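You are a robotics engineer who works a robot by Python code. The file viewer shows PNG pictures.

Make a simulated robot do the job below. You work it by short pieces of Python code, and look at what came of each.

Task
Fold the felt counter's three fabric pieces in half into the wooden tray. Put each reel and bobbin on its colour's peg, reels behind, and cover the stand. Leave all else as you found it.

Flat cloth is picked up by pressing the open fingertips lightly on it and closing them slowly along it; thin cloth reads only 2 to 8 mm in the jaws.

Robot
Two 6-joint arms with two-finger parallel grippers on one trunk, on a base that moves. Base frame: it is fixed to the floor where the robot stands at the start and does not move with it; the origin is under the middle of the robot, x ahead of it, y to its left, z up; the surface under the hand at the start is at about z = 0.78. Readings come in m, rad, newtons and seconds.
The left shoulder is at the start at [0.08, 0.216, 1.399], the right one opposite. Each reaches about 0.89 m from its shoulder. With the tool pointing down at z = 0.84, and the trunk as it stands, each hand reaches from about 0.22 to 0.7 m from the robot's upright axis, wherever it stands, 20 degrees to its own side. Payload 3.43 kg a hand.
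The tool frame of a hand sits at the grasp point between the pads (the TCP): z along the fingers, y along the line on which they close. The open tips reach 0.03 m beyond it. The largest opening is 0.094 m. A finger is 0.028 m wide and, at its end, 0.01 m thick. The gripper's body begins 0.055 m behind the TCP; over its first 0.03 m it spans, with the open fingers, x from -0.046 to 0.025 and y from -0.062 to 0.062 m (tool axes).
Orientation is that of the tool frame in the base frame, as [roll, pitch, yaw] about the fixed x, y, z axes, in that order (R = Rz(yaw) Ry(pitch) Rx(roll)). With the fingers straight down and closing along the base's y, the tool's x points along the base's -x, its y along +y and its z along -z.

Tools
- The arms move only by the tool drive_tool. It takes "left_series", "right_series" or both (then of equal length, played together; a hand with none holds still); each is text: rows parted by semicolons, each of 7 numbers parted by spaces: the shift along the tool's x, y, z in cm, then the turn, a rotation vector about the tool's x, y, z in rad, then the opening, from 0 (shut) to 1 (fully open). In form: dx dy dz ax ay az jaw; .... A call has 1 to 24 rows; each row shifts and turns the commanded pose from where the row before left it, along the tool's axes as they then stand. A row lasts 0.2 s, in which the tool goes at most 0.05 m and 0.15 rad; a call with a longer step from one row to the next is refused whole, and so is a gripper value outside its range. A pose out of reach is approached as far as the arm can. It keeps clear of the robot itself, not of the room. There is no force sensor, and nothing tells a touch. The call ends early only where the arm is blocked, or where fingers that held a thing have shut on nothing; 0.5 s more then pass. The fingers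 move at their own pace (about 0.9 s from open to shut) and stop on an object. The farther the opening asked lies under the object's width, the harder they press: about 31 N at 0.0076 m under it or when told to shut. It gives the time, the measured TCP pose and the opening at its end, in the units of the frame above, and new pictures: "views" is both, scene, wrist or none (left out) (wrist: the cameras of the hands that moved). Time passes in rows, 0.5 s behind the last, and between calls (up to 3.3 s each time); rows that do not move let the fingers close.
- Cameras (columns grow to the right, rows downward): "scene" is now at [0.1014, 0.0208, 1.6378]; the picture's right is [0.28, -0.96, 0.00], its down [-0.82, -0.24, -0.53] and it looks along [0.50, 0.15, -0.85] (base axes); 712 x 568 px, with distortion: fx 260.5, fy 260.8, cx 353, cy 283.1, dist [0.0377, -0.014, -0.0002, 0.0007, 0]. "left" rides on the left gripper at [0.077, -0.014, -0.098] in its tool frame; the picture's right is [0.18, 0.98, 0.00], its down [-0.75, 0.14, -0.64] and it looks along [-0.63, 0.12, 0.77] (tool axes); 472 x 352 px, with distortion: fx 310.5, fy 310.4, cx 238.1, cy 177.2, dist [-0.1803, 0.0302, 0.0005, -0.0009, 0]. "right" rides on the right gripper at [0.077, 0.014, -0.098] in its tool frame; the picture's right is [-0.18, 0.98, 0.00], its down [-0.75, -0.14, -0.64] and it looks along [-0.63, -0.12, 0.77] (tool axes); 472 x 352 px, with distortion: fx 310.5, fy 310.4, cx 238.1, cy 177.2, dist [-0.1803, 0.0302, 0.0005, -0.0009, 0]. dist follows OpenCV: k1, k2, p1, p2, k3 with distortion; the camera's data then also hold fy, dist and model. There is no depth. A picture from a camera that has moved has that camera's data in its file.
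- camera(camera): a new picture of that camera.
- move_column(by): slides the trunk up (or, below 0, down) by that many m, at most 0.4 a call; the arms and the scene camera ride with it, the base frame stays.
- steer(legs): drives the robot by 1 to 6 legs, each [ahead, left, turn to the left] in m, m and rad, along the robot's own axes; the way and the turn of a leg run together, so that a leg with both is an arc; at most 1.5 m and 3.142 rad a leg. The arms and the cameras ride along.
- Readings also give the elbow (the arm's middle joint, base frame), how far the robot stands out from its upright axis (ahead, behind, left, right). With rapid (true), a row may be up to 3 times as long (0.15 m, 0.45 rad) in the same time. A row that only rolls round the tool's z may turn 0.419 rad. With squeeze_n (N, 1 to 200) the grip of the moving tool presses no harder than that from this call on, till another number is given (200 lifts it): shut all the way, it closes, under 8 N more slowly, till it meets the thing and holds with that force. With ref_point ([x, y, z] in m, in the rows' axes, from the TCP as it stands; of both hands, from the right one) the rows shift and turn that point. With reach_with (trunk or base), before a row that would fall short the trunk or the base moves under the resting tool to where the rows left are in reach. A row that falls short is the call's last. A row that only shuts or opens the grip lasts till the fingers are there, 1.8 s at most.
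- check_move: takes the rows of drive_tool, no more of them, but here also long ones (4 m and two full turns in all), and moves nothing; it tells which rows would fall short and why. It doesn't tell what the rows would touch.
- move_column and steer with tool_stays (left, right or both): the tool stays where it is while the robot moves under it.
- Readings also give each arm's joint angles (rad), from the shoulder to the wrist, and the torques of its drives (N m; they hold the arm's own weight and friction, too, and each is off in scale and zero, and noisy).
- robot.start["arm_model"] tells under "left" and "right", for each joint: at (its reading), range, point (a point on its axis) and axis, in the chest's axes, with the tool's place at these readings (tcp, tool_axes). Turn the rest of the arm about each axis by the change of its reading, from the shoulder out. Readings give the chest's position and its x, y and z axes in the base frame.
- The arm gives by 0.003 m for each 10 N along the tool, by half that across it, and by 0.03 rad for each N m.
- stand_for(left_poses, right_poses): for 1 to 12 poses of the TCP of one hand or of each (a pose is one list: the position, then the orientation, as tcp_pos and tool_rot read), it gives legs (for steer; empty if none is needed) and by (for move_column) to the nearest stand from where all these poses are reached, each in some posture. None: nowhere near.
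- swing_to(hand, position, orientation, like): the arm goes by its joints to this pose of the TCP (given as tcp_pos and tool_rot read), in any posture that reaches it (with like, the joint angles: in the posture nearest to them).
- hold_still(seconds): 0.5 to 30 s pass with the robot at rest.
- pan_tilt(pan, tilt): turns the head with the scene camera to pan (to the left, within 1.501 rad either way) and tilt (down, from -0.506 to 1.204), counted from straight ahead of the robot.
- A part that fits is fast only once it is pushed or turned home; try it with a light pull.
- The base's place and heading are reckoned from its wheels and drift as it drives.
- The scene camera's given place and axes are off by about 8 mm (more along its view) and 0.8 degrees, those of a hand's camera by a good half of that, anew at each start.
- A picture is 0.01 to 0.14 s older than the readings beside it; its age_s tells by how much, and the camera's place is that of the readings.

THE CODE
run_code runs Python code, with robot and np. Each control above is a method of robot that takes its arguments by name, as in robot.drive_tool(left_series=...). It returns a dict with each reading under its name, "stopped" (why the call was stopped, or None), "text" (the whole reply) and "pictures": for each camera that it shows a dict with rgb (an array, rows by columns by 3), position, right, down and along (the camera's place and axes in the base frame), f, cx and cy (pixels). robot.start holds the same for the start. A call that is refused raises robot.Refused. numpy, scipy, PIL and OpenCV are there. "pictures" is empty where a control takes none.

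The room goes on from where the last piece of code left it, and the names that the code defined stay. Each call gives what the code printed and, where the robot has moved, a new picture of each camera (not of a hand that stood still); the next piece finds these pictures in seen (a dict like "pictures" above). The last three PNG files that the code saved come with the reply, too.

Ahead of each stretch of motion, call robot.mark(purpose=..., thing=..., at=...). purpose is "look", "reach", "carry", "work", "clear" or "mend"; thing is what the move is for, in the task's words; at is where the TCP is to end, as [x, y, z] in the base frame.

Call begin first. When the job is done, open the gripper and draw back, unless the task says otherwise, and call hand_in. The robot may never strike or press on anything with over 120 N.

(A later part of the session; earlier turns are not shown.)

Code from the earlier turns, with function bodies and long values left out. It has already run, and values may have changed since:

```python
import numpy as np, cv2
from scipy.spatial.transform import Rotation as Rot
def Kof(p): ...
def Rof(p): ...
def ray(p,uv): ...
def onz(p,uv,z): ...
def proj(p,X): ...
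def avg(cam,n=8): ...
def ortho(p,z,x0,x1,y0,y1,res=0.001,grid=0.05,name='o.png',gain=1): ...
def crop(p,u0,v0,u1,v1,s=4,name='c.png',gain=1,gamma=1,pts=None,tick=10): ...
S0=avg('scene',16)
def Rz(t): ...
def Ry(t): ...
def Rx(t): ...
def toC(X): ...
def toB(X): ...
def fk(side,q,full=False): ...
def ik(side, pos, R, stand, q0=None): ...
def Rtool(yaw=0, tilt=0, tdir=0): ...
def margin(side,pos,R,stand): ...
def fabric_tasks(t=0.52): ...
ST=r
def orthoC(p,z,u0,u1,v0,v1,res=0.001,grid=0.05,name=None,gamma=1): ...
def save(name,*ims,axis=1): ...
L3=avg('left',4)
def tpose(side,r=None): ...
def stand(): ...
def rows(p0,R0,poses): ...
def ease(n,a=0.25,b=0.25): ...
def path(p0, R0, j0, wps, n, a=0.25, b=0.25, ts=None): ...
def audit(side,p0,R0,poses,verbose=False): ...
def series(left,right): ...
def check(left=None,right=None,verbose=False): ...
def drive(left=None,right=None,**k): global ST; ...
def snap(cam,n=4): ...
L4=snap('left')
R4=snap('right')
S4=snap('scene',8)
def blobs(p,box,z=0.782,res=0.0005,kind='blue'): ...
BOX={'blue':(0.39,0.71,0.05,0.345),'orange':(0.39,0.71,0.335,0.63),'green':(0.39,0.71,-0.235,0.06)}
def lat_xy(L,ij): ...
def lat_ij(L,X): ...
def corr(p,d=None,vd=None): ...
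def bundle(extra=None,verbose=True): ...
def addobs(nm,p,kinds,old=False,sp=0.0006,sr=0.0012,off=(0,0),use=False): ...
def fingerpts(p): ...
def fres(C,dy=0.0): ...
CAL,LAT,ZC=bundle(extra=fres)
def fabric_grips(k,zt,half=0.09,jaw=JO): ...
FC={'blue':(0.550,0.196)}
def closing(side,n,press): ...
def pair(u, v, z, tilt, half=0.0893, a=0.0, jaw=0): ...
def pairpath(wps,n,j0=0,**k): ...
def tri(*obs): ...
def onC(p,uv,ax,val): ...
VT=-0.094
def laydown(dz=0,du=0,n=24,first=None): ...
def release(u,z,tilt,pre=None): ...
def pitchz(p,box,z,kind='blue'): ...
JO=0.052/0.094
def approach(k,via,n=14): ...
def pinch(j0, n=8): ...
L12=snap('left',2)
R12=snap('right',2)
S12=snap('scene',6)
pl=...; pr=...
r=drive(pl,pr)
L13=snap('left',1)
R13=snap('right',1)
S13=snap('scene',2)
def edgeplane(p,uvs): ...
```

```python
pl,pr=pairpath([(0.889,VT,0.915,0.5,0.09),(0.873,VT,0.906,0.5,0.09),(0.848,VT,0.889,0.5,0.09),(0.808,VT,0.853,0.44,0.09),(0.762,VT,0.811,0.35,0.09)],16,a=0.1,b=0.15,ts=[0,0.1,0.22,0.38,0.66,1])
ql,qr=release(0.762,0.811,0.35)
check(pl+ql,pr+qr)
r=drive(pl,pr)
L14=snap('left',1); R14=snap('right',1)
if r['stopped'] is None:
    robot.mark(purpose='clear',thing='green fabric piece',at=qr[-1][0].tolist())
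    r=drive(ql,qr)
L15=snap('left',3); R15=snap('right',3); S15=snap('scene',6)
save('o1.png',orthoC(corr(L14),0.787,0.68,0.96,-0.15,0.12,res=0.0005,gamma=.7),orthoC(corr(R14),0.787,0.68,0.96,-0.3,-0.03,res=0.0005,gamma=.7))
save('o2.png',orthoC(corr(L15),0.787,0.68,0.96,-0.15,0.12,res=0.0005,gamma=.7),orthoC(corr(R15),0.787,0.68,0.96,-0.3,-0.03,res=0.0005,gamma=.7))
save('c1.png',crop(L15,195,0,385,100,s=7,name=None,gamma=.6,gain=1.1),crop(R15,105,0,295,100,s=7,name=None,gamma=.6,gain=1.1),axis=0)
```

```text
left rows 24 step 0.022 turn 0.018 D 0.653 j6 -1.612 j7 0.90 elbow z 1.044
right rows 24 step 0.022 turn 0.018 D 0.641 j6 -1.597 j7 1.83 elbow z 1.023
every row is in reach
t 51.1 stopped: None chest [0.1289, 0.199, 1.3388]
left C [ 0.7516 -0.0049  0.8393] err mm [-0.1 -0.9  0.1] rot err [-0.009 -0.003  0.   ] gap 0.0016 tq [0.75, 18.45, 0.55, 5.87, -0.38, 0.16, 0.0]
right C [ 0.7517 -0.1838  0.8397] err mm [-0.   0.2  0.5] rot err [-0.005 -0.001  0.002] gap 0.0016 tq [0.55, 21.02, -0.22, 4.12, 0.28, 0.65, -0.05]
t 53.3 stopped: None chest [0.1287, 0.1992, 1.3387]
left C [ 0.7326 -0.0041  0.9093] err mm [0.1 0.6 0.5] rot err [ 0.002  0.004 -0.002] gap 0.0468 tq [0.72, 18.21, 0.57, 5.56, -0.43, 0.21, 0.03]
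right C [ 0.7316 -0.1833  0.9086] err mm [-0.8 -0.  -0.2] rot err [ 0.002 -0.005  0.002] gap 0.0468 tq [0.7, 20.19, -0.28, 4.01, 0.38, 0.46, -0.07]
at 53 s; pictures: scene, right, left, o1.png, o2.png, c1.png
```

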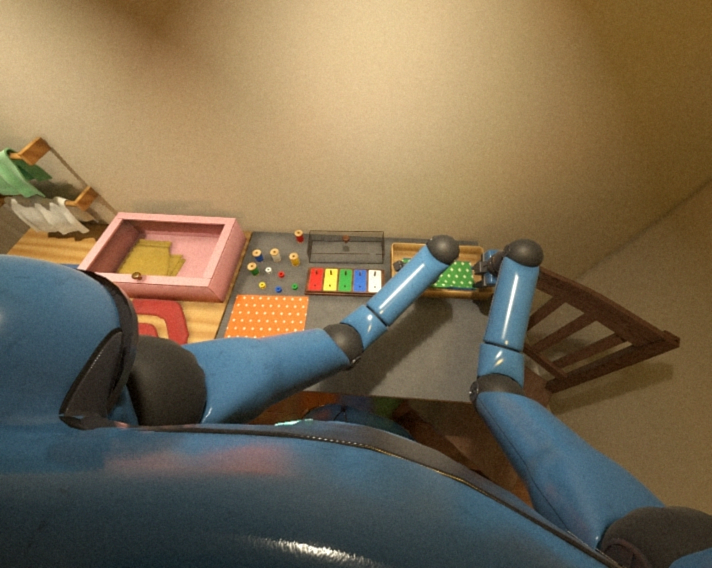

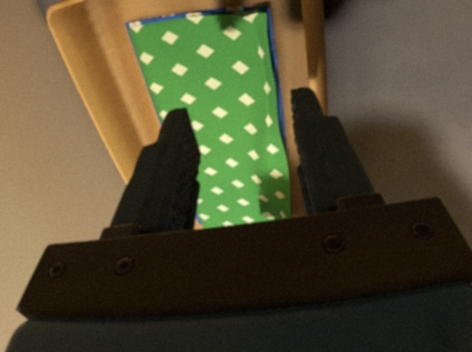

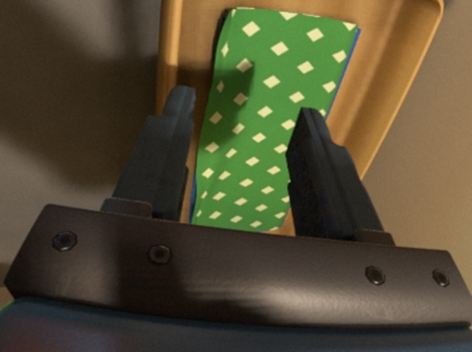

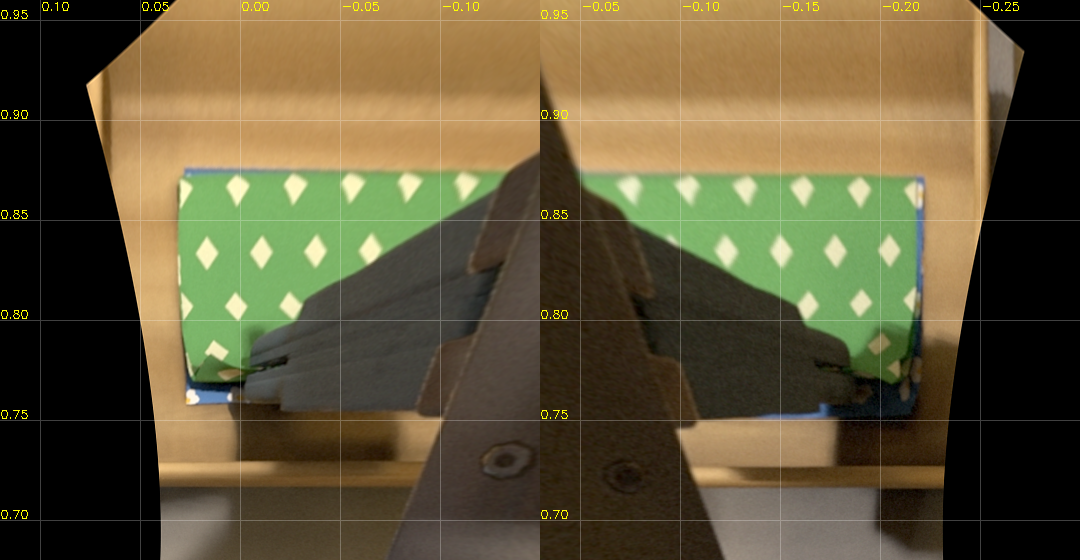

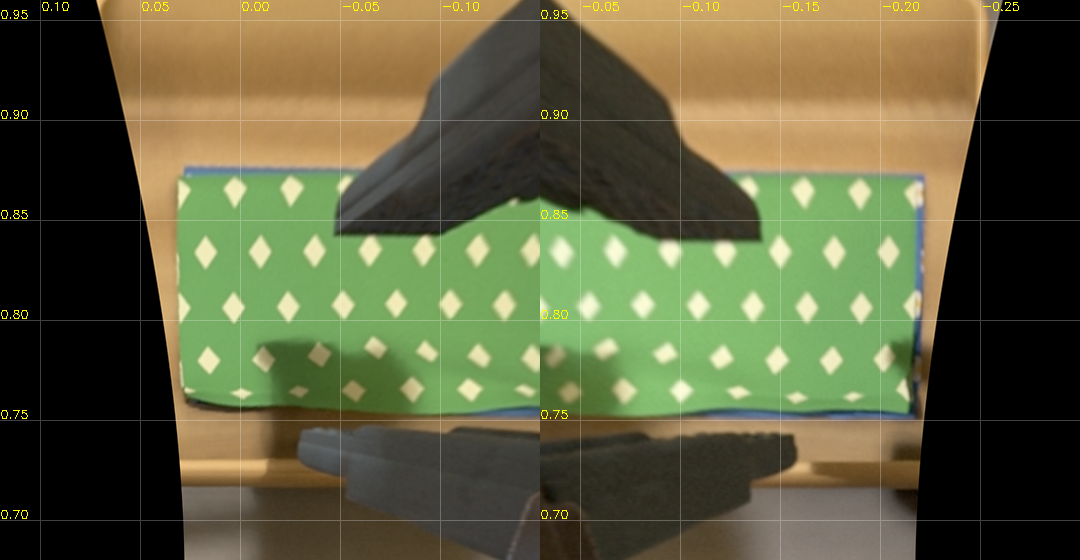

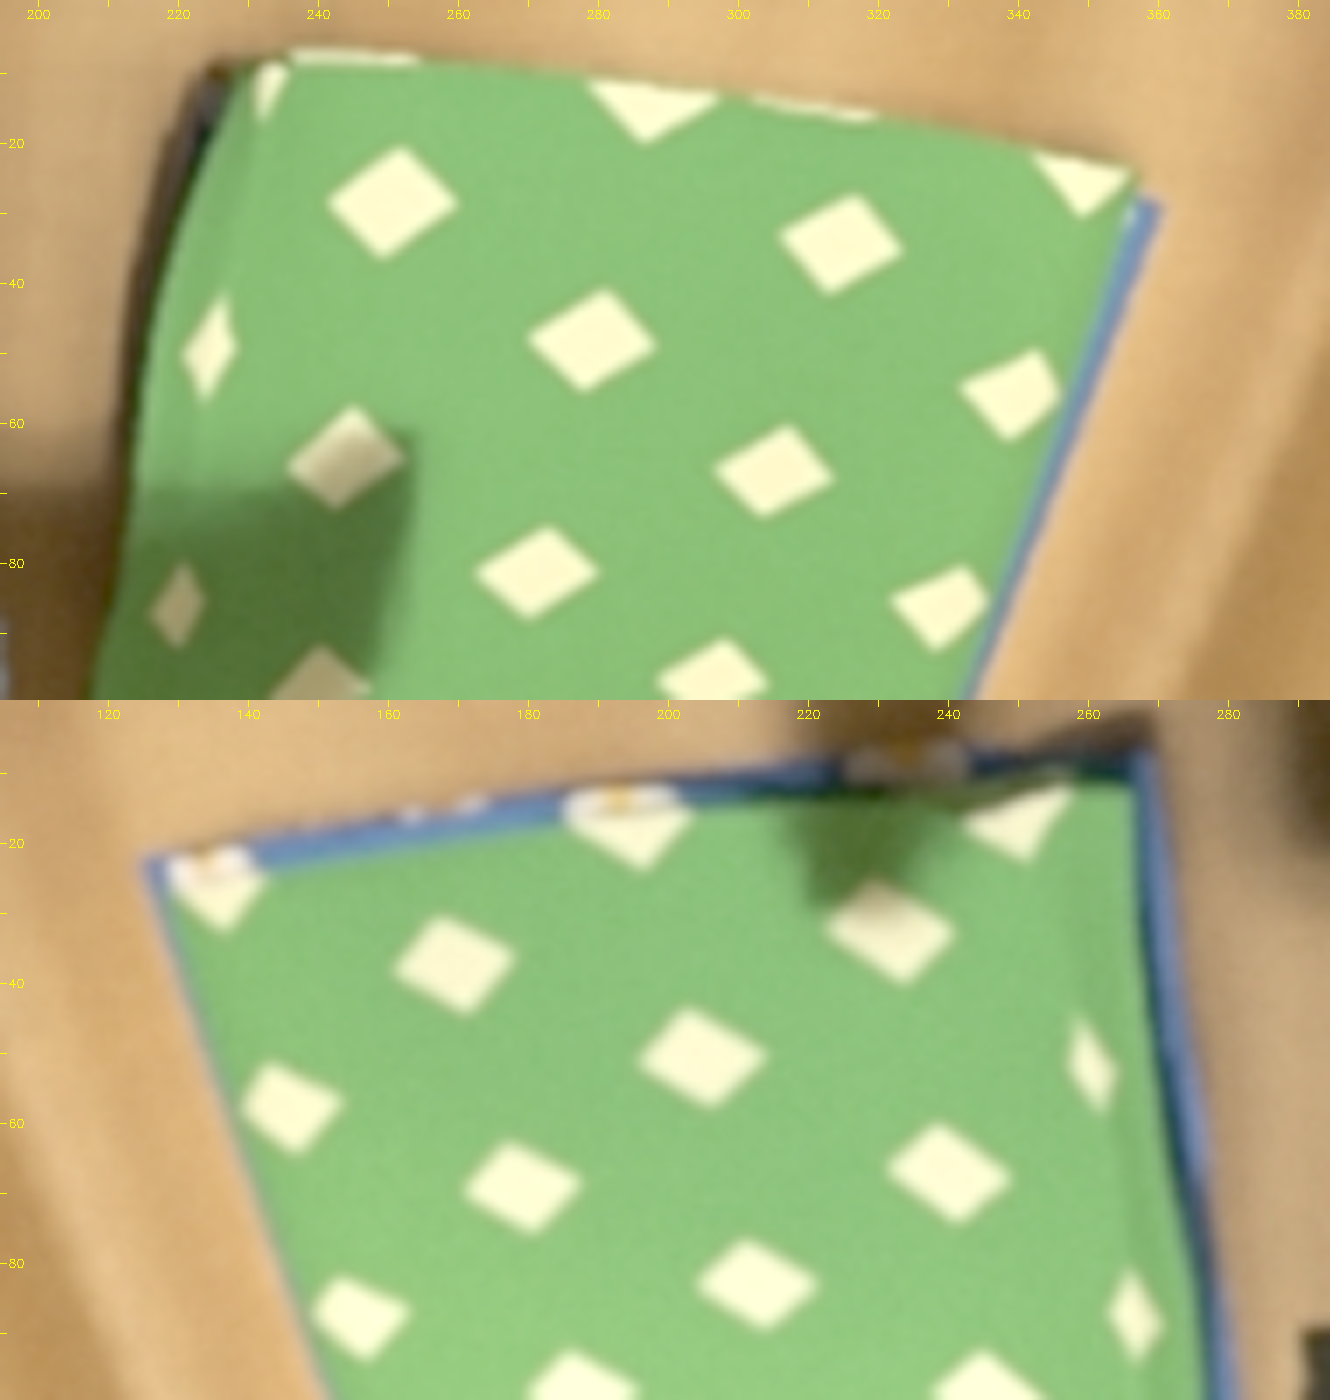

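```python
save('c1.png',crop(L15,170,0,300,230,s=4,name=None,gamma=.6,gain=1.1),crop(R15,195,0,325,230,s=4,name=None,gamma=.6,gain=1.1))
crop(S15,420,240,500,305,s=12,name='c2.png',tick=5)
save('o2.png',orthoC(corr(S4),ZC,0.38,0.72,0.32,0.65,res=0.0006),orthoC(corr(L3),ZC,0.38,0.72,0.32,0.65,res=0.0006,gamma=.7),orthoC(corr(S12),ZC,0.38,0.72,0.32,0.65,res=0.0006))
```

```text
at 53 s; pictures: c1.png, c2.png, o2.png
```

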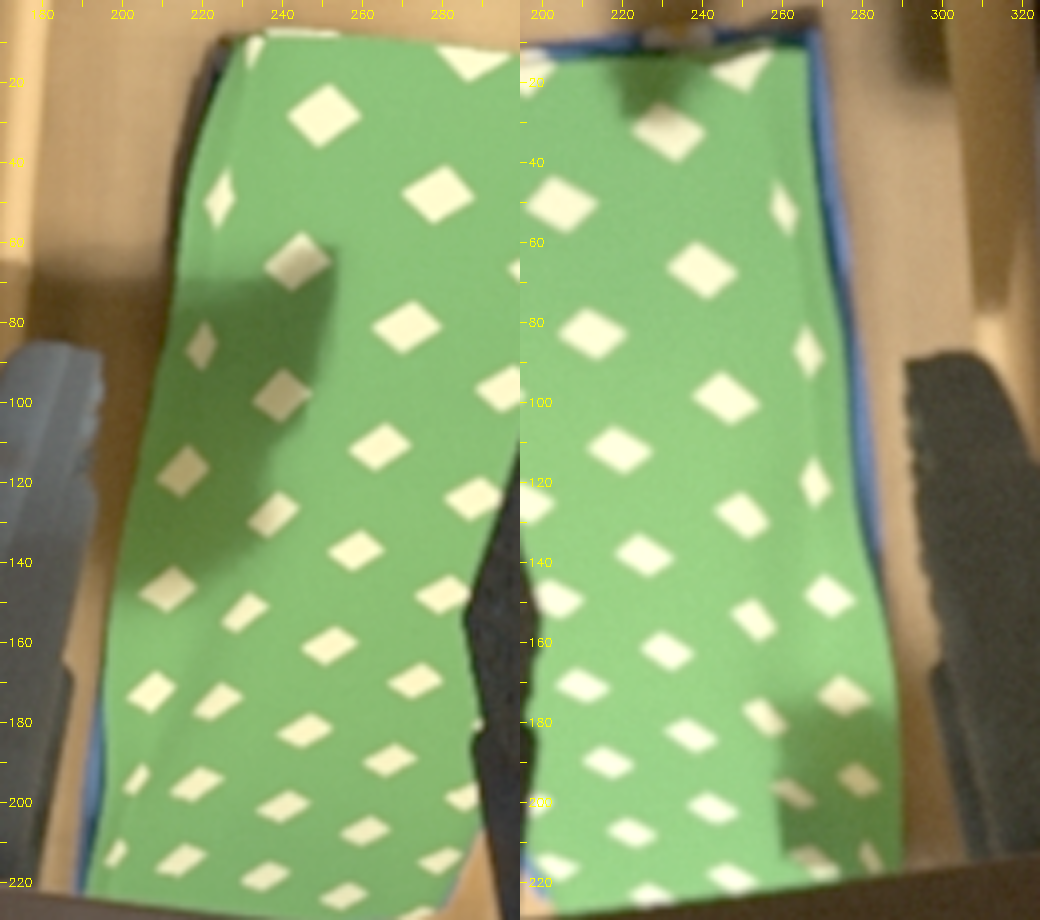

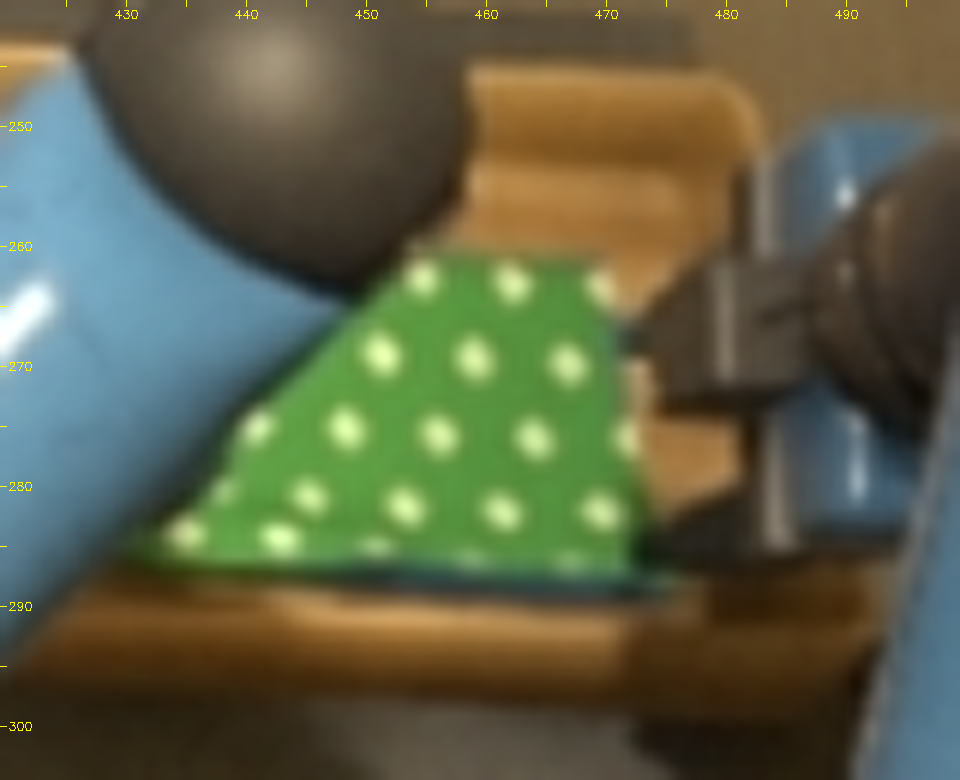

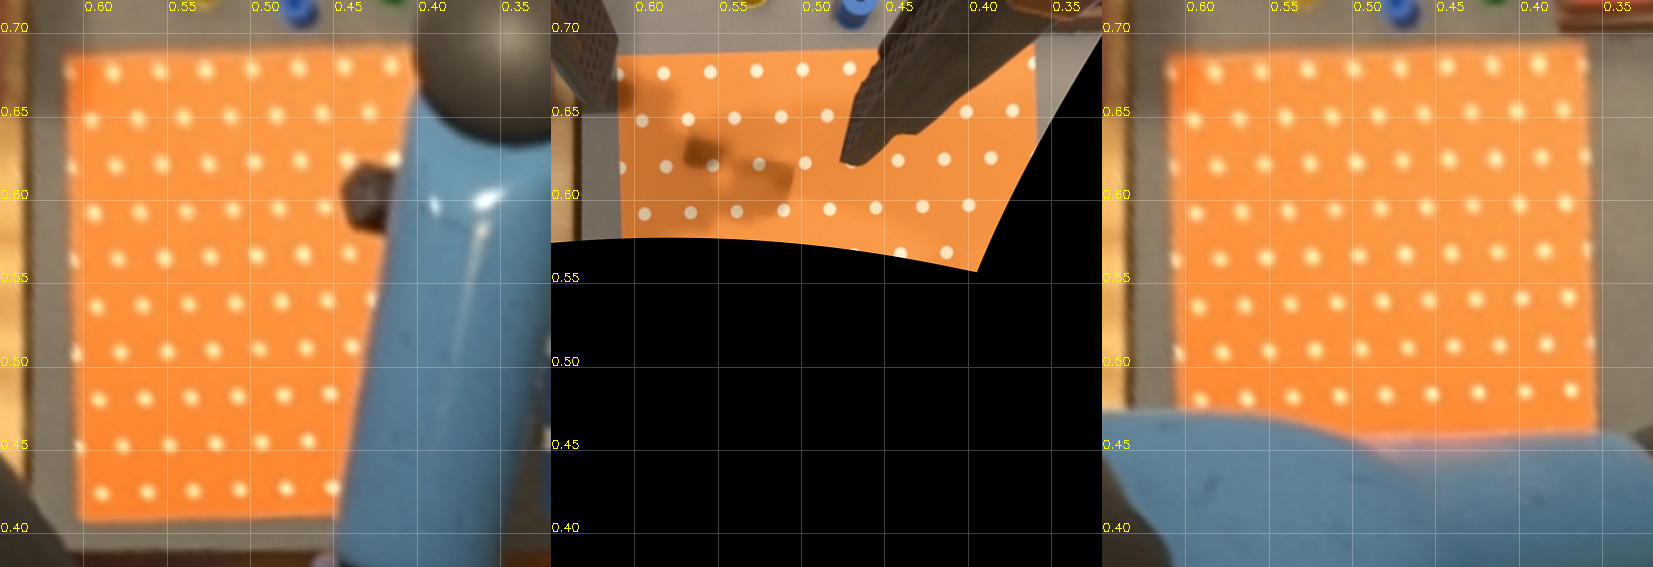

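```python
for a,b in(((220,86),(282,213)),((215,117),(279,194)),((211,147),(275,173)),((207,172),(272,148)),((203,194),(268,120)),((198,213),(266.5,87))): print('row5',tri((L15,a),(R15,b)))
for a,b in(((237.5,128),(263,197.5)),((230.5,152),(255.5,178.5)),((223.5,175),(253,154)),((218.5,195),(250,128))): print('row4',tri((L15,a),(R15,b)))
for a,b in(((258.5,137),(237,183)),((252,161),(231,162))): print('row3',tri((L15,a),(R15,b)))
FC['orange']=(0.5505,0.482)
g=fabric_grips('orange',0.808,jaw=JO)
for s,x in zip(('left','right'),g): print(ik(s,x[0],x[1],stand()))
pl,pr=approach('orange',[(0.67,-0.02,0.875,0.28,0.09,0.0,JO),(0.58,0.25,0.84,0.1,0.09,0.015,JO)],n=24)
check(pl,pr)
```

```text
row5 (array([ 0.7616, -0.0259,  0.7937]), [0.3, 0.3])
row5 (array([ 0.7618, -0.0523,  0.7935]), [0.1, 0.1])
row5 (array([ 0.762 , -0.0798,  0.7951]), [0.1, 0.1])
row5 (array([ 0.7617, -0.107 ,  0.7948]), [0.1, 0.1])
row5 (array([ 0.7613, -0.1341,  0.7947]), [0.1, 0.1])
row5 (array([ 0.7593, -0.1616,  0.7931]), [0.1, 0.1])
row4 (array([ 0.7757, -0.0556,  0.8044]), [1.7, 1.7])
row4 (array([ 0.7768, -0.0796,  0.8042]), [0.8, 0.8])
row4 (array([ 0.7754, -0.1056,  0.8026]), [0.8, 0.8])
row4 (array([ 0.7743, -0.1307,  0.8017]), [0.5, 0.5])
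row3 (array([ 0.7997, -0.0678,  0.8008]), [0.4, 0.4])
row3 (array([ 0.7998, -0.0934,  0.801 ]), [0.0, 0.0])
(array([ 0.8923, -0.0606,  0.    ,  1.8662, -0.    , -1.8056, -2.2099]), np.float64(0.4655815959181432), (array([0.2309, 0.4209, 0.9751]), array([0.4441, 0.6561, 1.013 ])))
(array([-1.1136,  0.7102,  0.    ,  0.7384,  0.    , -1.4486, -0.7104]), np.float64(0.6608774559398226), (array([0.326 , 0.2091, 1.0884]), array([0.479 , 0.4795, 1.013 ])))
left rows 24 step 0.045 turn 0.022 D 0.571 j6 -1.914 j7 2.21 elbow z 0.975
right rows 24 step 0.045 turn 0.025 D 0.661 j6 -1.856 j7 1.81 elbow z 0.985
right hand would fall short: row 16, 17, 18, 19, 20, 21 (row 16: the arm would meet the robot's body; short by 0.005 m and 0.0 rad; no clear posture reaches the last pose from here; it does with the base 0.0 m ahead and 0.2 to the left and the trunk moved by 0.15; with reach_with the robot looks for a place from which the rows are in reach)
at 53 s; pictures: scene
```

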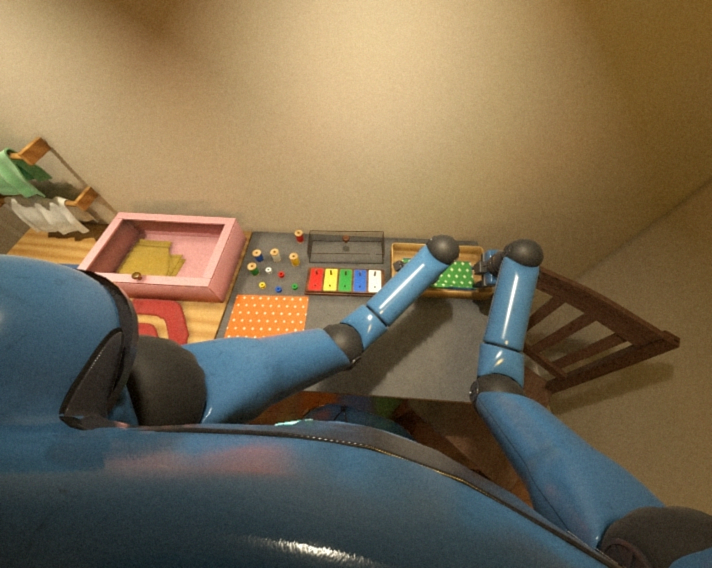

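```python
for i in range(12,24): print(i+1,toC(pr[i][0]),ik('right',pr[i][0],pr[i][1],stand())[0].round(2))
def can(side,pos,R,via=None):
    p0,R0=tpose(side); ps=[(v[0],v[1],0.5) for v in (via or [])]+[(pos,R,0.5)]
    return robot.check_move(**{side+'_series':rows(p0,R0,ps)})['text'][:170]
# left out of the way together with the right
def can2(gl,gr):
    return robot.check_move(left_series=rows(*tpose('left'),[gl]),right_series=rows(*tpose('right'),[gr]))['text'][:150]
for u,v in((0.55,0.36),(0.55,0.40),(0.55,0.44),(0.55,0.482),(0.5,0.3),(0.5,0.35),(0.6,0.42)):
    a,b=pair(u,v,0.781,0,0.09); print(u,v,ik('right',b[0],b[1],stand())[0],can2(a,b))
```

```text
13 [0.576  0.1757 0.8678] [-0.78  0.24  0.    1.69 -0.05 -1.85 -1.04]
14 [0.5707 0.2162 0.8639] [-0.86  0.29  0.    1.6  -0.05 -1.83 -0.97]
15 [0.5656 0.2605 0.8604] [-0.94  0.37  0.    1.48 -0.04 -1.8  -0.89]
16 [0.5613 0.3016 0.8567] [-1.    0.44  0.    1.35 -0.04 -1.76 -0.82]
17 [0.558  0.3355 0.8526] [-1.05  0.52  0.    1.22 -0.03 -1.71 -0.77]
18 [0.5556 0.3608 0.848 ] [-1.08  0.58  0.    1.1  -0.02 -1.66 -0.74]
19 [0.5541 0.3778 0.843 ] [-1.1   0.63  0.    0.99 -0.01 -1.61 -0.72]
20 [0.5532 0.3875 0.8378] [-1.11  0.66  0.    0.92 -0.01 -1.57 -0.71]
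21 [0.5529 0.3915 0.8327] [-1.11  0.68  0.    0.87 -0.   -1.55 -0.71]
22 [0.5529 0.392  0.8267] [-1.11  0.69  0.    0.83  0.   -1.52 -0.71]
23 [0.5529 0.392  0.8159] [-1.11  0.7   0.    0.78  0.   -1.48 -0.71]
24 [0.5529 0.392  0.808 ] [-1.11  0.71  0.    0.74  0.   -1.45 -0.71]
0.55 0.36 [-0.9583  0.3674  0.      1.3251  0.     -1.6925 -0.8395] every row is in reach
0.55 0.4 [-1.0165  0.4553  0.      1.188   0.     -1.6433 -0.7813] right hand would fall short: row 1 (row 1: the arm would meet the robot's body; short by 0.014 m and 0.017 rad; no clear posture reaches the last pose
0.55 0.44 [-1.0686  0.5585  0.      1.0175  0.     -1.5759 -0.7292] right hand would fall short: row 1 (row 1: the arm would meet the robot's body; short by 0.049 m and 0.035 rad; no clear posture reaches the last pose
0.55 0.482 [-1.1175  0.697   0.      0.7724  0.     -1.4694 -0.6804] right hand would fall short: row 1 (row 1: the arm would meet the robot's body; short by 0.087 m and 0.052 rad; no clear posture reaches the last pose
0.5 0.3 [-0.9307  0.1449  0.      1.6364  0.     -1.7813 -0.8671] every row is in reach
0.5 0.35 [-1.0172  0.2402  0.      1.5094  0.     -1.7497 -0.7806] left hand would fall short: row 1 (row 1: the arm would meet the robot's body; short by 0.026 m and 0.017 rad; no clear posture reaches the last pose 
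0.6 0.42 [-0.9784  0.6432  0.      0.8697  0.     -1.5129 -0.8194] every row is in reach
at 53 s; pictures: scene
```

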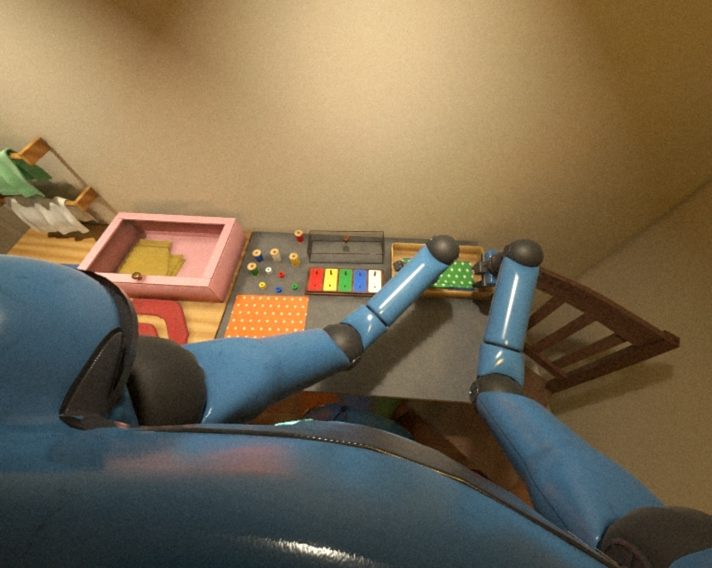

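```python
save('c1.png',crop(S4,130,340,560,440,s=3,name=None,gamma=0.45,tick=20),crop(S13,130,340,560,440,s=3,name=None,gamma=0.45,tick=20),crop(S0,130,310,560,440,s=3,name=None,gamma=0.45,tick=20),axis=0)
save('c2.png',crop(L4,0,0,160,260,s=3,name=None,gamma=0.45,tick=20),crop(R4,312,0,472,260,s=3,name=None,gamma=0.45,tick=20))
pl,pr=pairpath([(0.66,0.02,0.872,0.26,0.09,0.0,JO),(0.575,0.24,0.83,0.06,0.09,0.02,JO),(0.5505,0.342,0.812,0,0.09,0.026,JO)],18,j0=0.5,a=0.2,b=0.3)
check(pl,pr)
```

```text
left rows 18 step 0.033 turn 0.028 D 0.571 j6 -1.907 j7 1.79 elbow z 0.975
right rows 18 step 0.033 turn 0.028 D 0.557 j6 -1.860 j7 1.81 elbow z 0.987
every row is in reach
at 53 s; pictures: scene, c1.png, c2.png
```

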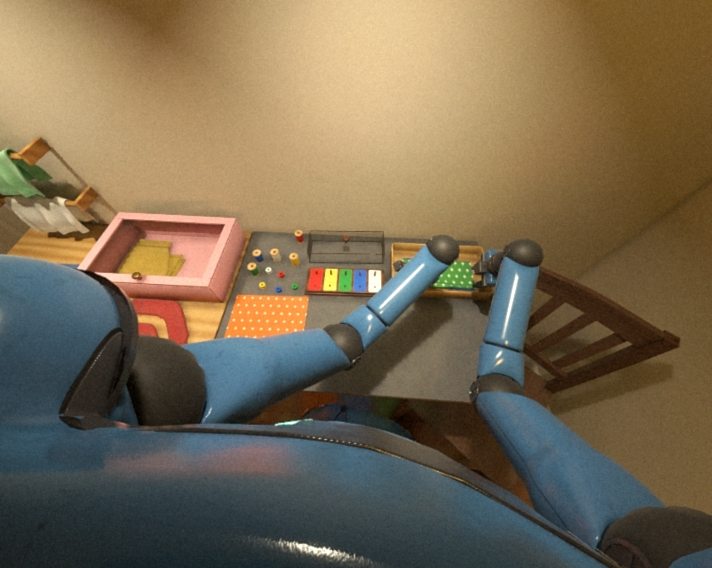

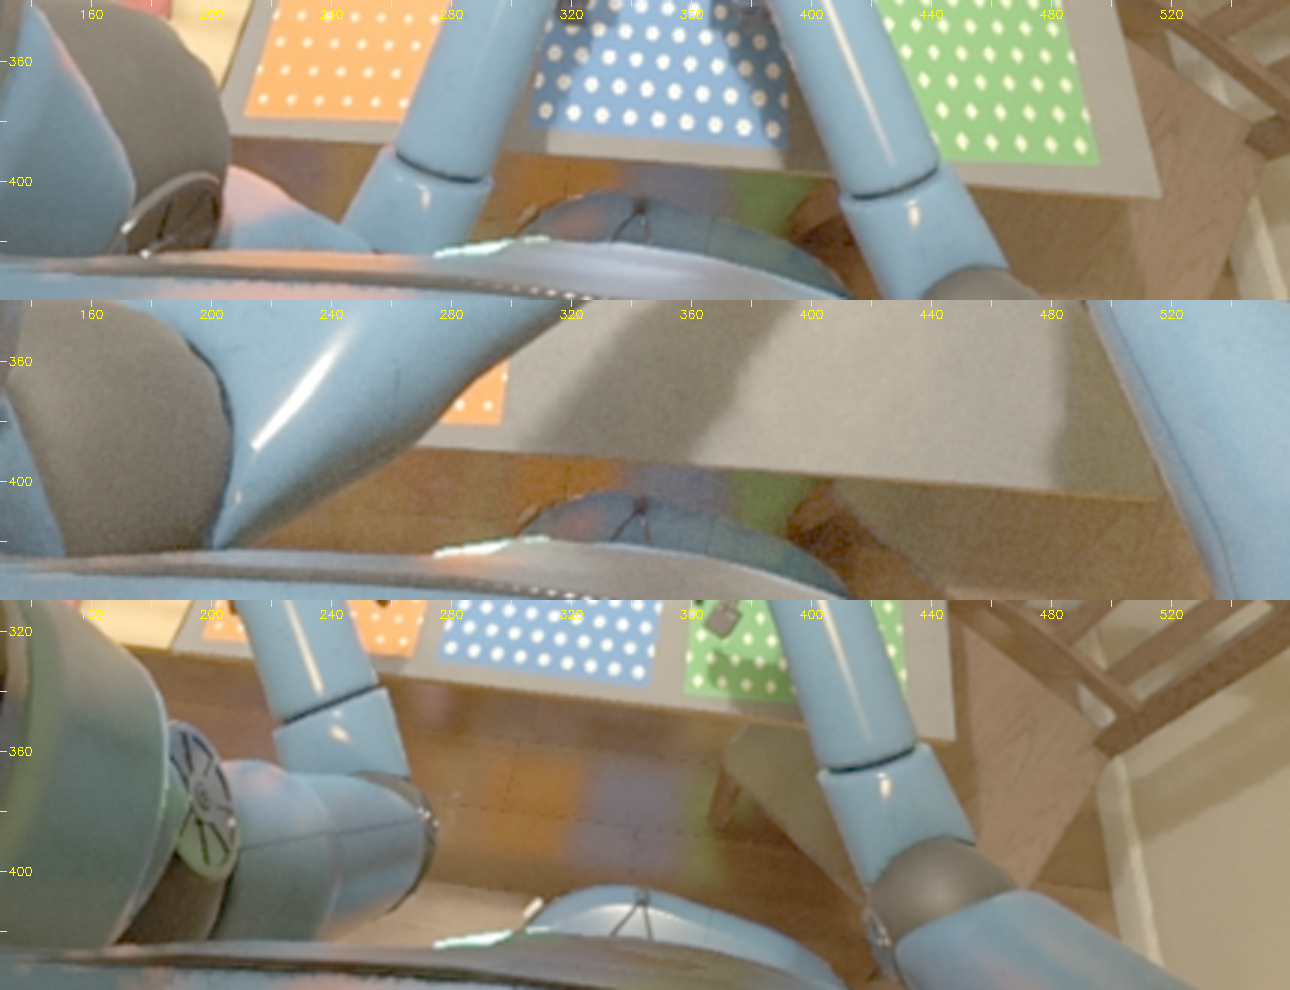

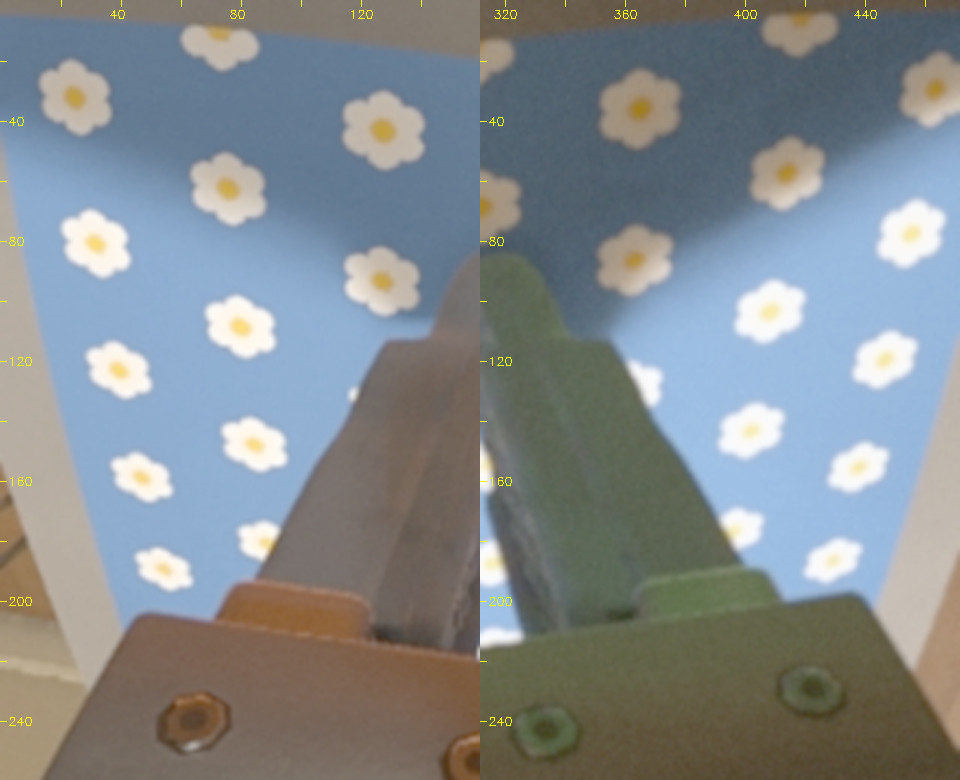

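```python
robot.mark(purpose='reach',thing='orange fabric piece',at=g[1][0].tolist())
r=drive(pl,pr)
def slide(du,dv):
    global ST
    h=ST['robot x, y, heading'][2]; d=Rz(h).T@toB([du,dv,0])
    r=robot.steer(legs=[[float(d[0]),float(d[1]),0.0]]); ST=r
    print('stopped',r['stopped'],r['robot x, y, heading'],r['chest position'],toC(tpose('left')[0]),toC(tpose('right')[0])); return r
if r['stopped'] is None: r=slide(0,0.14)
```

```text
t 57.4 stopped: None chest [0.1285, 0.1989, 1.3388]
left C [0.5461 0.4304 0.8419] err mm [-2.  -1.5 -0.1] rot err [ 0.    -0.006  0.004] gap 0.0526 tq [1.1, 4.77, 0.18, 5.52, -0.23, -0.11, -0.01]
right C [0.5534 0.2525 0.8428] err mm [0.5 0.4 0.8] rot err [-0.002 -0.    -0.003] gap 0.0526 tq [0.82, 17.27, -0.18, 4.14, 0.22, 0.0, -0.04]
stopped None [0.1072, 0.3407, -0.064] [0.1051, 0.3412, 1.3388] [0.5474 0.5737 0.8417] [0.5544 0.3953 0.8422]
at 59 s; pictures: scene, right, left
```

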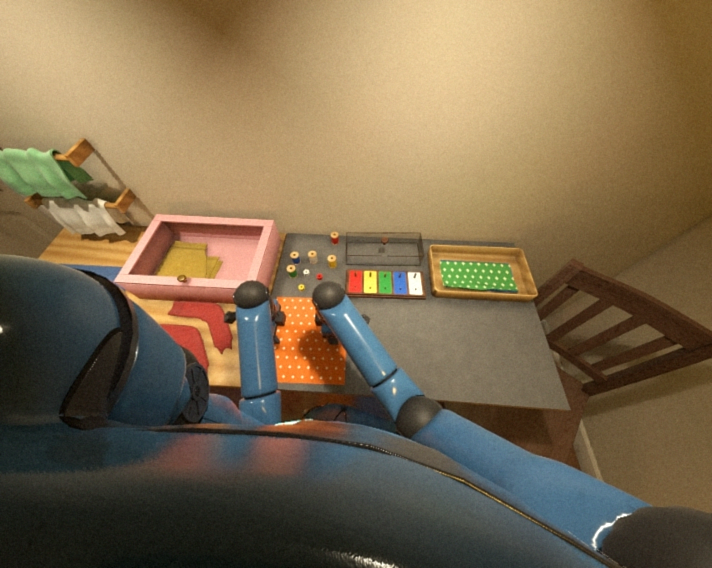

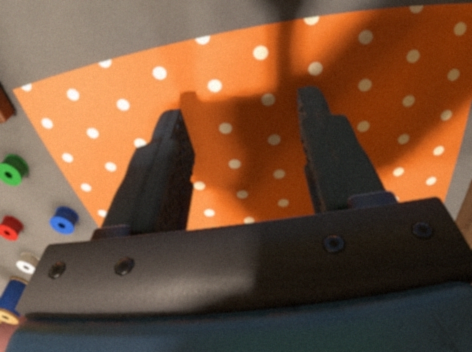

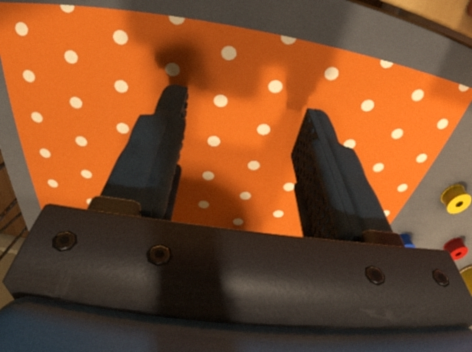

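```python
L16=snap('left',3); R16=snap('right',3); S16=snap('scene',8)
def campose(p):
    # tool pose from the camera's given place (same mount as in the first pictures)
    side=p['cam']; ref={'left':L4,'right':R4}[side]; t,R=tpose(side,ref['ST'])
    Rc=R.T@Rof(ref); pc=R.T@(np.array(ref['position'])-t)
    Rt=Rof(p)@Rc.T; return np.array(p['position'])-Rt@pc,Rt
for p in(L16,R16): print(toC(campose(p)[0]),toC(tpose(p['cam'])[0]))
for p in(L16,R16,S16):
    X,uv=blobs(corr(p),BOX['orange'],z=ZC,kind='orange'); L=LAT['orange']; e=X[:,:2]-lat_xy(L,lat_ij(L,X)); print(p['cam'],len(X),np.median(e,0)*1000)
save('o2.png',orthoC(corr(L16),ZC,0.38,0.72,0.44,0.65,res=0.0005,gamma=.7),orthoC(corr(R16),ZC,0.38,0.72,0.32,0.53,res=0.0005,gamma=.7))
crop(S16,270,215,560,330,s=5,name='c2.png');
```

```text
[0.5475 0.5735 0.8417] [0.5474 0.5737 0.8417]
[0.5544 0.3954 0.8424] [0.5544 0.3953 0.8422]
left 31 [0.132 1.086]
right 21 [-0.2667  3.0723]
scene 23 [0.2631 2.4305]
at 59 s; pictures: o2.png, c2.png
```

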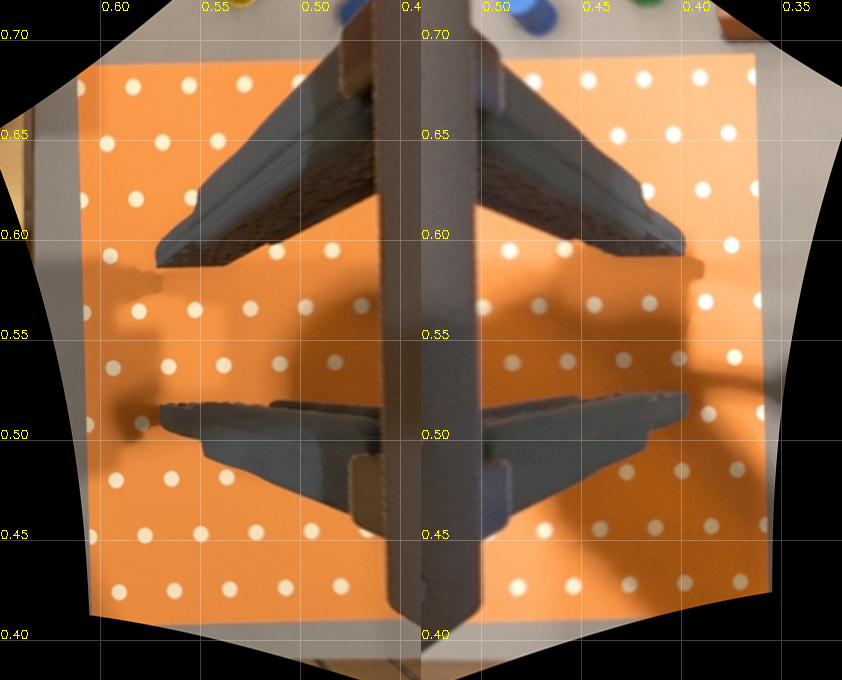

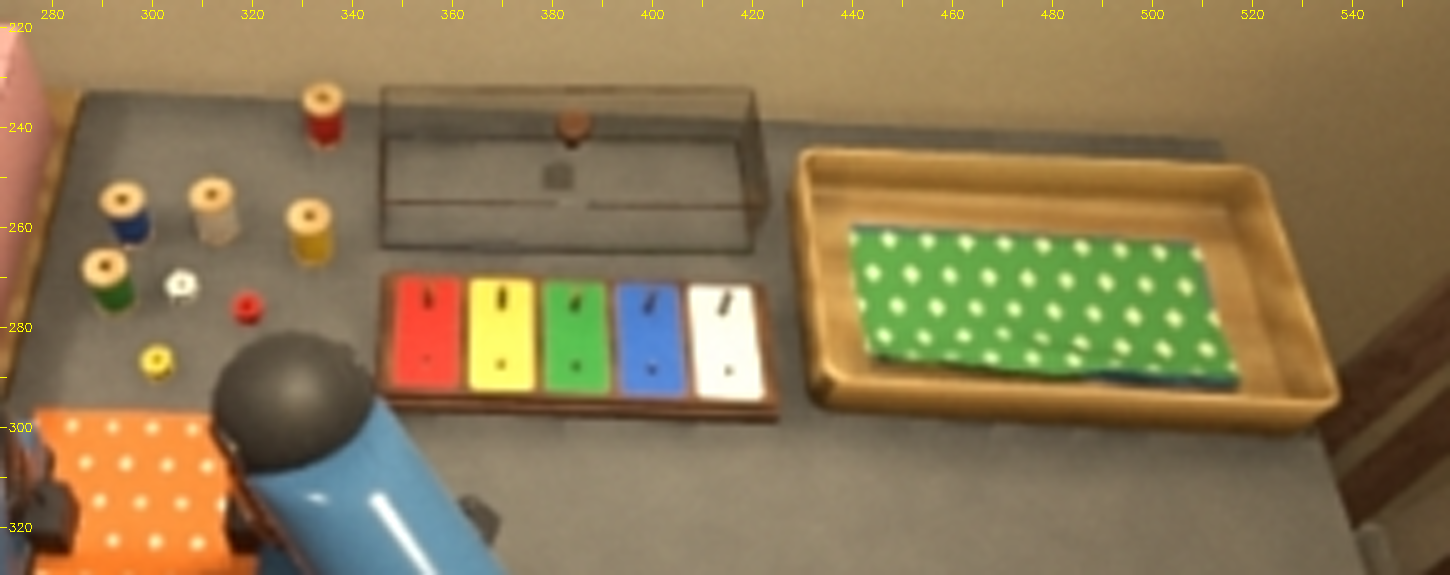

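```python
FC['orange']=(0.5503,0.484)
g=fabric_grips('orange',0.8087,jaw=JO)
pl,pr=pairpath([g],6,j0=JO,a=0.2,b=0.7)
r=drive(pl,pr)
if r['stopped'] is None:
    robot.mark(purpose='work',thing='orange fabric piece',at=pr[-1][0].tolist())
    r=pinch(JO)
L17=snap('left',2); R17=snap('right',2)
save('o2.png',orthoC(corr(L17),ZC,0.38,0.72,0.44,0.65,res=0.0005,gamma=.7),orthoC(corr(R17),ZC,0.38,0.72,0.32,0.53,res=0.0005,gamma=.7))
pl,pr=pairpath([(0.565,0.475,0.85,0.1,0.09,0.022),(0.615,0.43,0.92,0.38,0.09,0.012),(0.665,0.32,0.955,0.5,0.09,0.004),(0.72,0.12,0.965,0.5,0.09)],20,a=0.2,b=0.25,ts=[0,0.24,0.48,0.7,1])
check(pl,pr)
```

```text
t 61.8 stopped: None chest [0.1046, 0.3389, 1.3388]
left C [0.548  0.5732 0.8113] err mm [ 0.  -0.8  2.6] rot err [ 0.002 -0.002  0.002] gap 0.0511 tq [0.56, 2.26, 0.22, 4.25, -0.01, -0.07, 0.01]
right C [0.5528 0.3932 0.811 ] err mm [ 0.1 -0.8  2.3] rot err [ 0.    -0.    -0.001] gap 0.0519 tq [-0.03, 15.09, -0.16, 2.76, 0.37, -0.05, -0.04]
t 66.6 stopped: None chest [0.104, 0.3389, 1.3388]
left C [0.5474 0.5726 0.8113] err mm [-0.6 -0.6  0. ] rot err [ 0.002  0.    -0.002] gap 0.002 tq [0.46, 3.24, 0.51, 4.16, -0.03, -0.06, 0.01]
right C [0.5521 0.393  0.811 ] err mm [-0.6 -0.2  0. ] rot err [ 0.003  0.    -0.   ] gap 0.002 tq [0.76, 15.93, -0.24, 3.07, -0.12, 0.5, -0.02]
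left rows 20 step 0.041 turn 0.070 D 0.469 j6 -1.919 j7 1.78 elbow z 0.975
right rows 20 step 0.041 turn 0.070 D 0.570 j6 -1.850 j7 1.68 elbow z 0.995
every row is in reach
at 67 s; pictures: scene, right, left, o2.png
```

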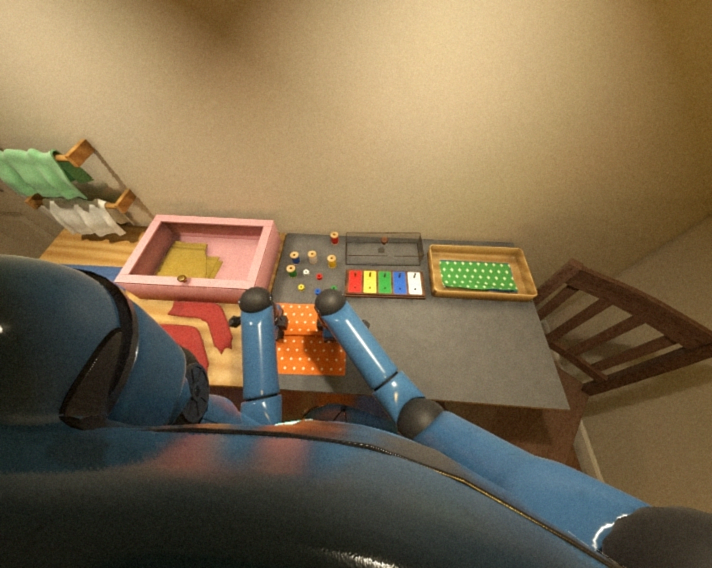

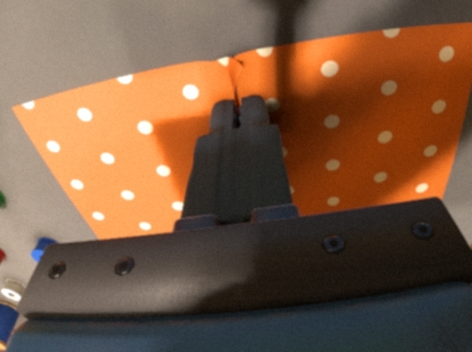

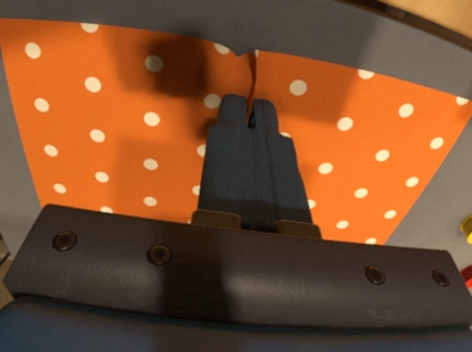

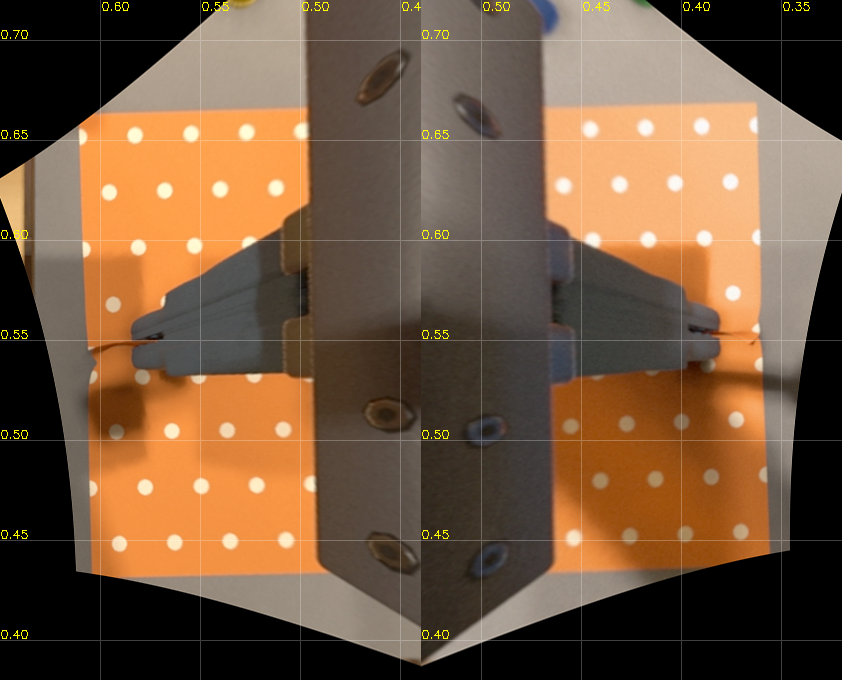

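```python
pl,pr=pairpath([(0.565,0.475,0.852,0.1,0.09,0.022),(0.61,0.43,0.922,0.38,0.09,0.012),(0.655,0.30,0.958,0.5,0.09,0.004),(0.71,0.05,0.968,0.5,0.09,0.006)],22,a=0.2,b=0.25,ts=[0,0.22,0.43,0.65,1])
check(pl,pr)
robot.mark(purpose='carry',thing='orange fabric piece',at=pair(0.762,VT,0.815,0.35)[1][0].tolist())
r=drive(pl,pr)
if r['stopped'] is None: r=slide(0,-0.14)
```

```text
left rows 22 step 0.039 turn 0.072 D 0.510 j6 -1.929 j7 1.79 elbow z 0.975
right rows 22 step 0.039 turn 0.072 D 0.570 j6 -1.858 j7 1.82 elbow z 0.991
every row is in reach
t 72.8 stopped: None chest [0.1051, 0.3396, 1.3388]
left C [0.6956 0.1408 0.9932] err mm [ 0.5  0.9 -1.1] rot err [-0.005  0.007 -0.001] gap 0.002 tq [0.73, 15.94, 0.31, 5.32, -0.5, 0.32, -0.05]
right C [ 0.697  -0.0397  0.9932] err mm [ 0.8  0.4 -1.1] rot err [-0.003 -0.001  0.002] gap 0.002 tq [0.62, 17.92, -0.3, 3.45, 0.19, 0.69, -0.02]
stopped None [0.1268, 0.1931, -0.059] [0.1292, 0.1936, 1.3387] [ 0.6953 -0.0068  0.992 ] [ 0.6958 -0.1873  0.9924]
at 75 s; pictures: scene, right, left
```

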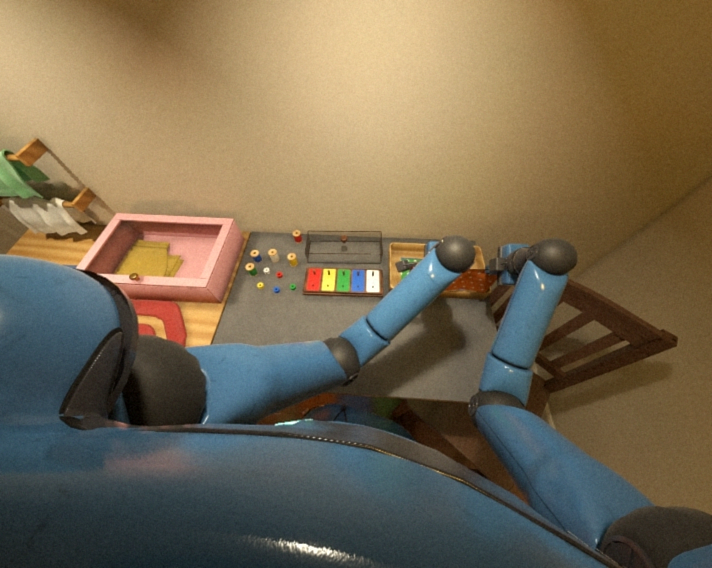

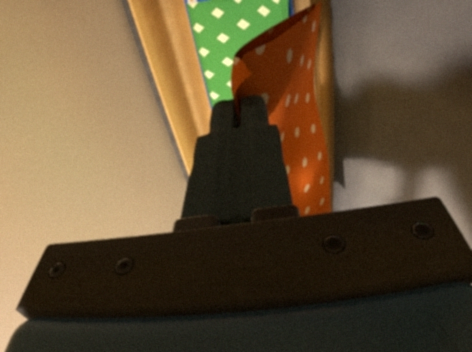

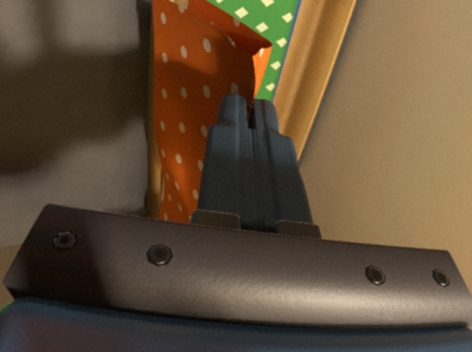

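```python
def refresh(sides=('left','right')):
    for s in sides:
        p=robot.camera(camera=s)['pictures'][s]; p['cam']=s; t,R=campose(p)
        print(s,'moved since reading, mm',(toC(t-tpose(s)[0])*1000).round(1))
        ST[s+'_tcp_pos']=t.tolist(); ST[s+'_tool_rot']=Rot.from_matrix(R).as_euler('xyz').tolist()
refresh()
S18=snap('scene',10); L18=snap('left',2); R18=snap('right',2)
def drift(pa,pb,box,z):
    a=cv2.cvtColor(orthoC(corr(pa),z,*box,res=0.001,grid=0),cv2.COLOR_RGB2GRAY).astype(np.float32)
    b=cv2.cvtColor(orthoC(corr(pb),z,*box,res=0.001,grid=0),cv2.COLOR_RGB2GRAY).astype(np.float32)
    W=np.eye(2,3,dtype=np.float32); cc,W=cv2.findTransformECC(a,b,W,cv2.MOTION_TRANSLATION,(3,200,1e-6),None,5)
    return cc,-W[1,2],-W[0,2]
print(drift(S12,S18,(0.70,0.84,0.12,0.39),0.795),drift(S12,S18,(0.70,0.90,0.40,0.62),0.79))
```

```text
left moved since reading, mm [0.2 2.2 0.4]
right moved since reading, mm [0.4 2.  0.6]
(0.9964912957685491, np.float32(-0.8768884), np.float32(1.2355739)) (0.9849296128716246, np.float32(-1.2838751), np.float32(1.3390515))
at 77 s; pictures: none, as the robot has not moved
```

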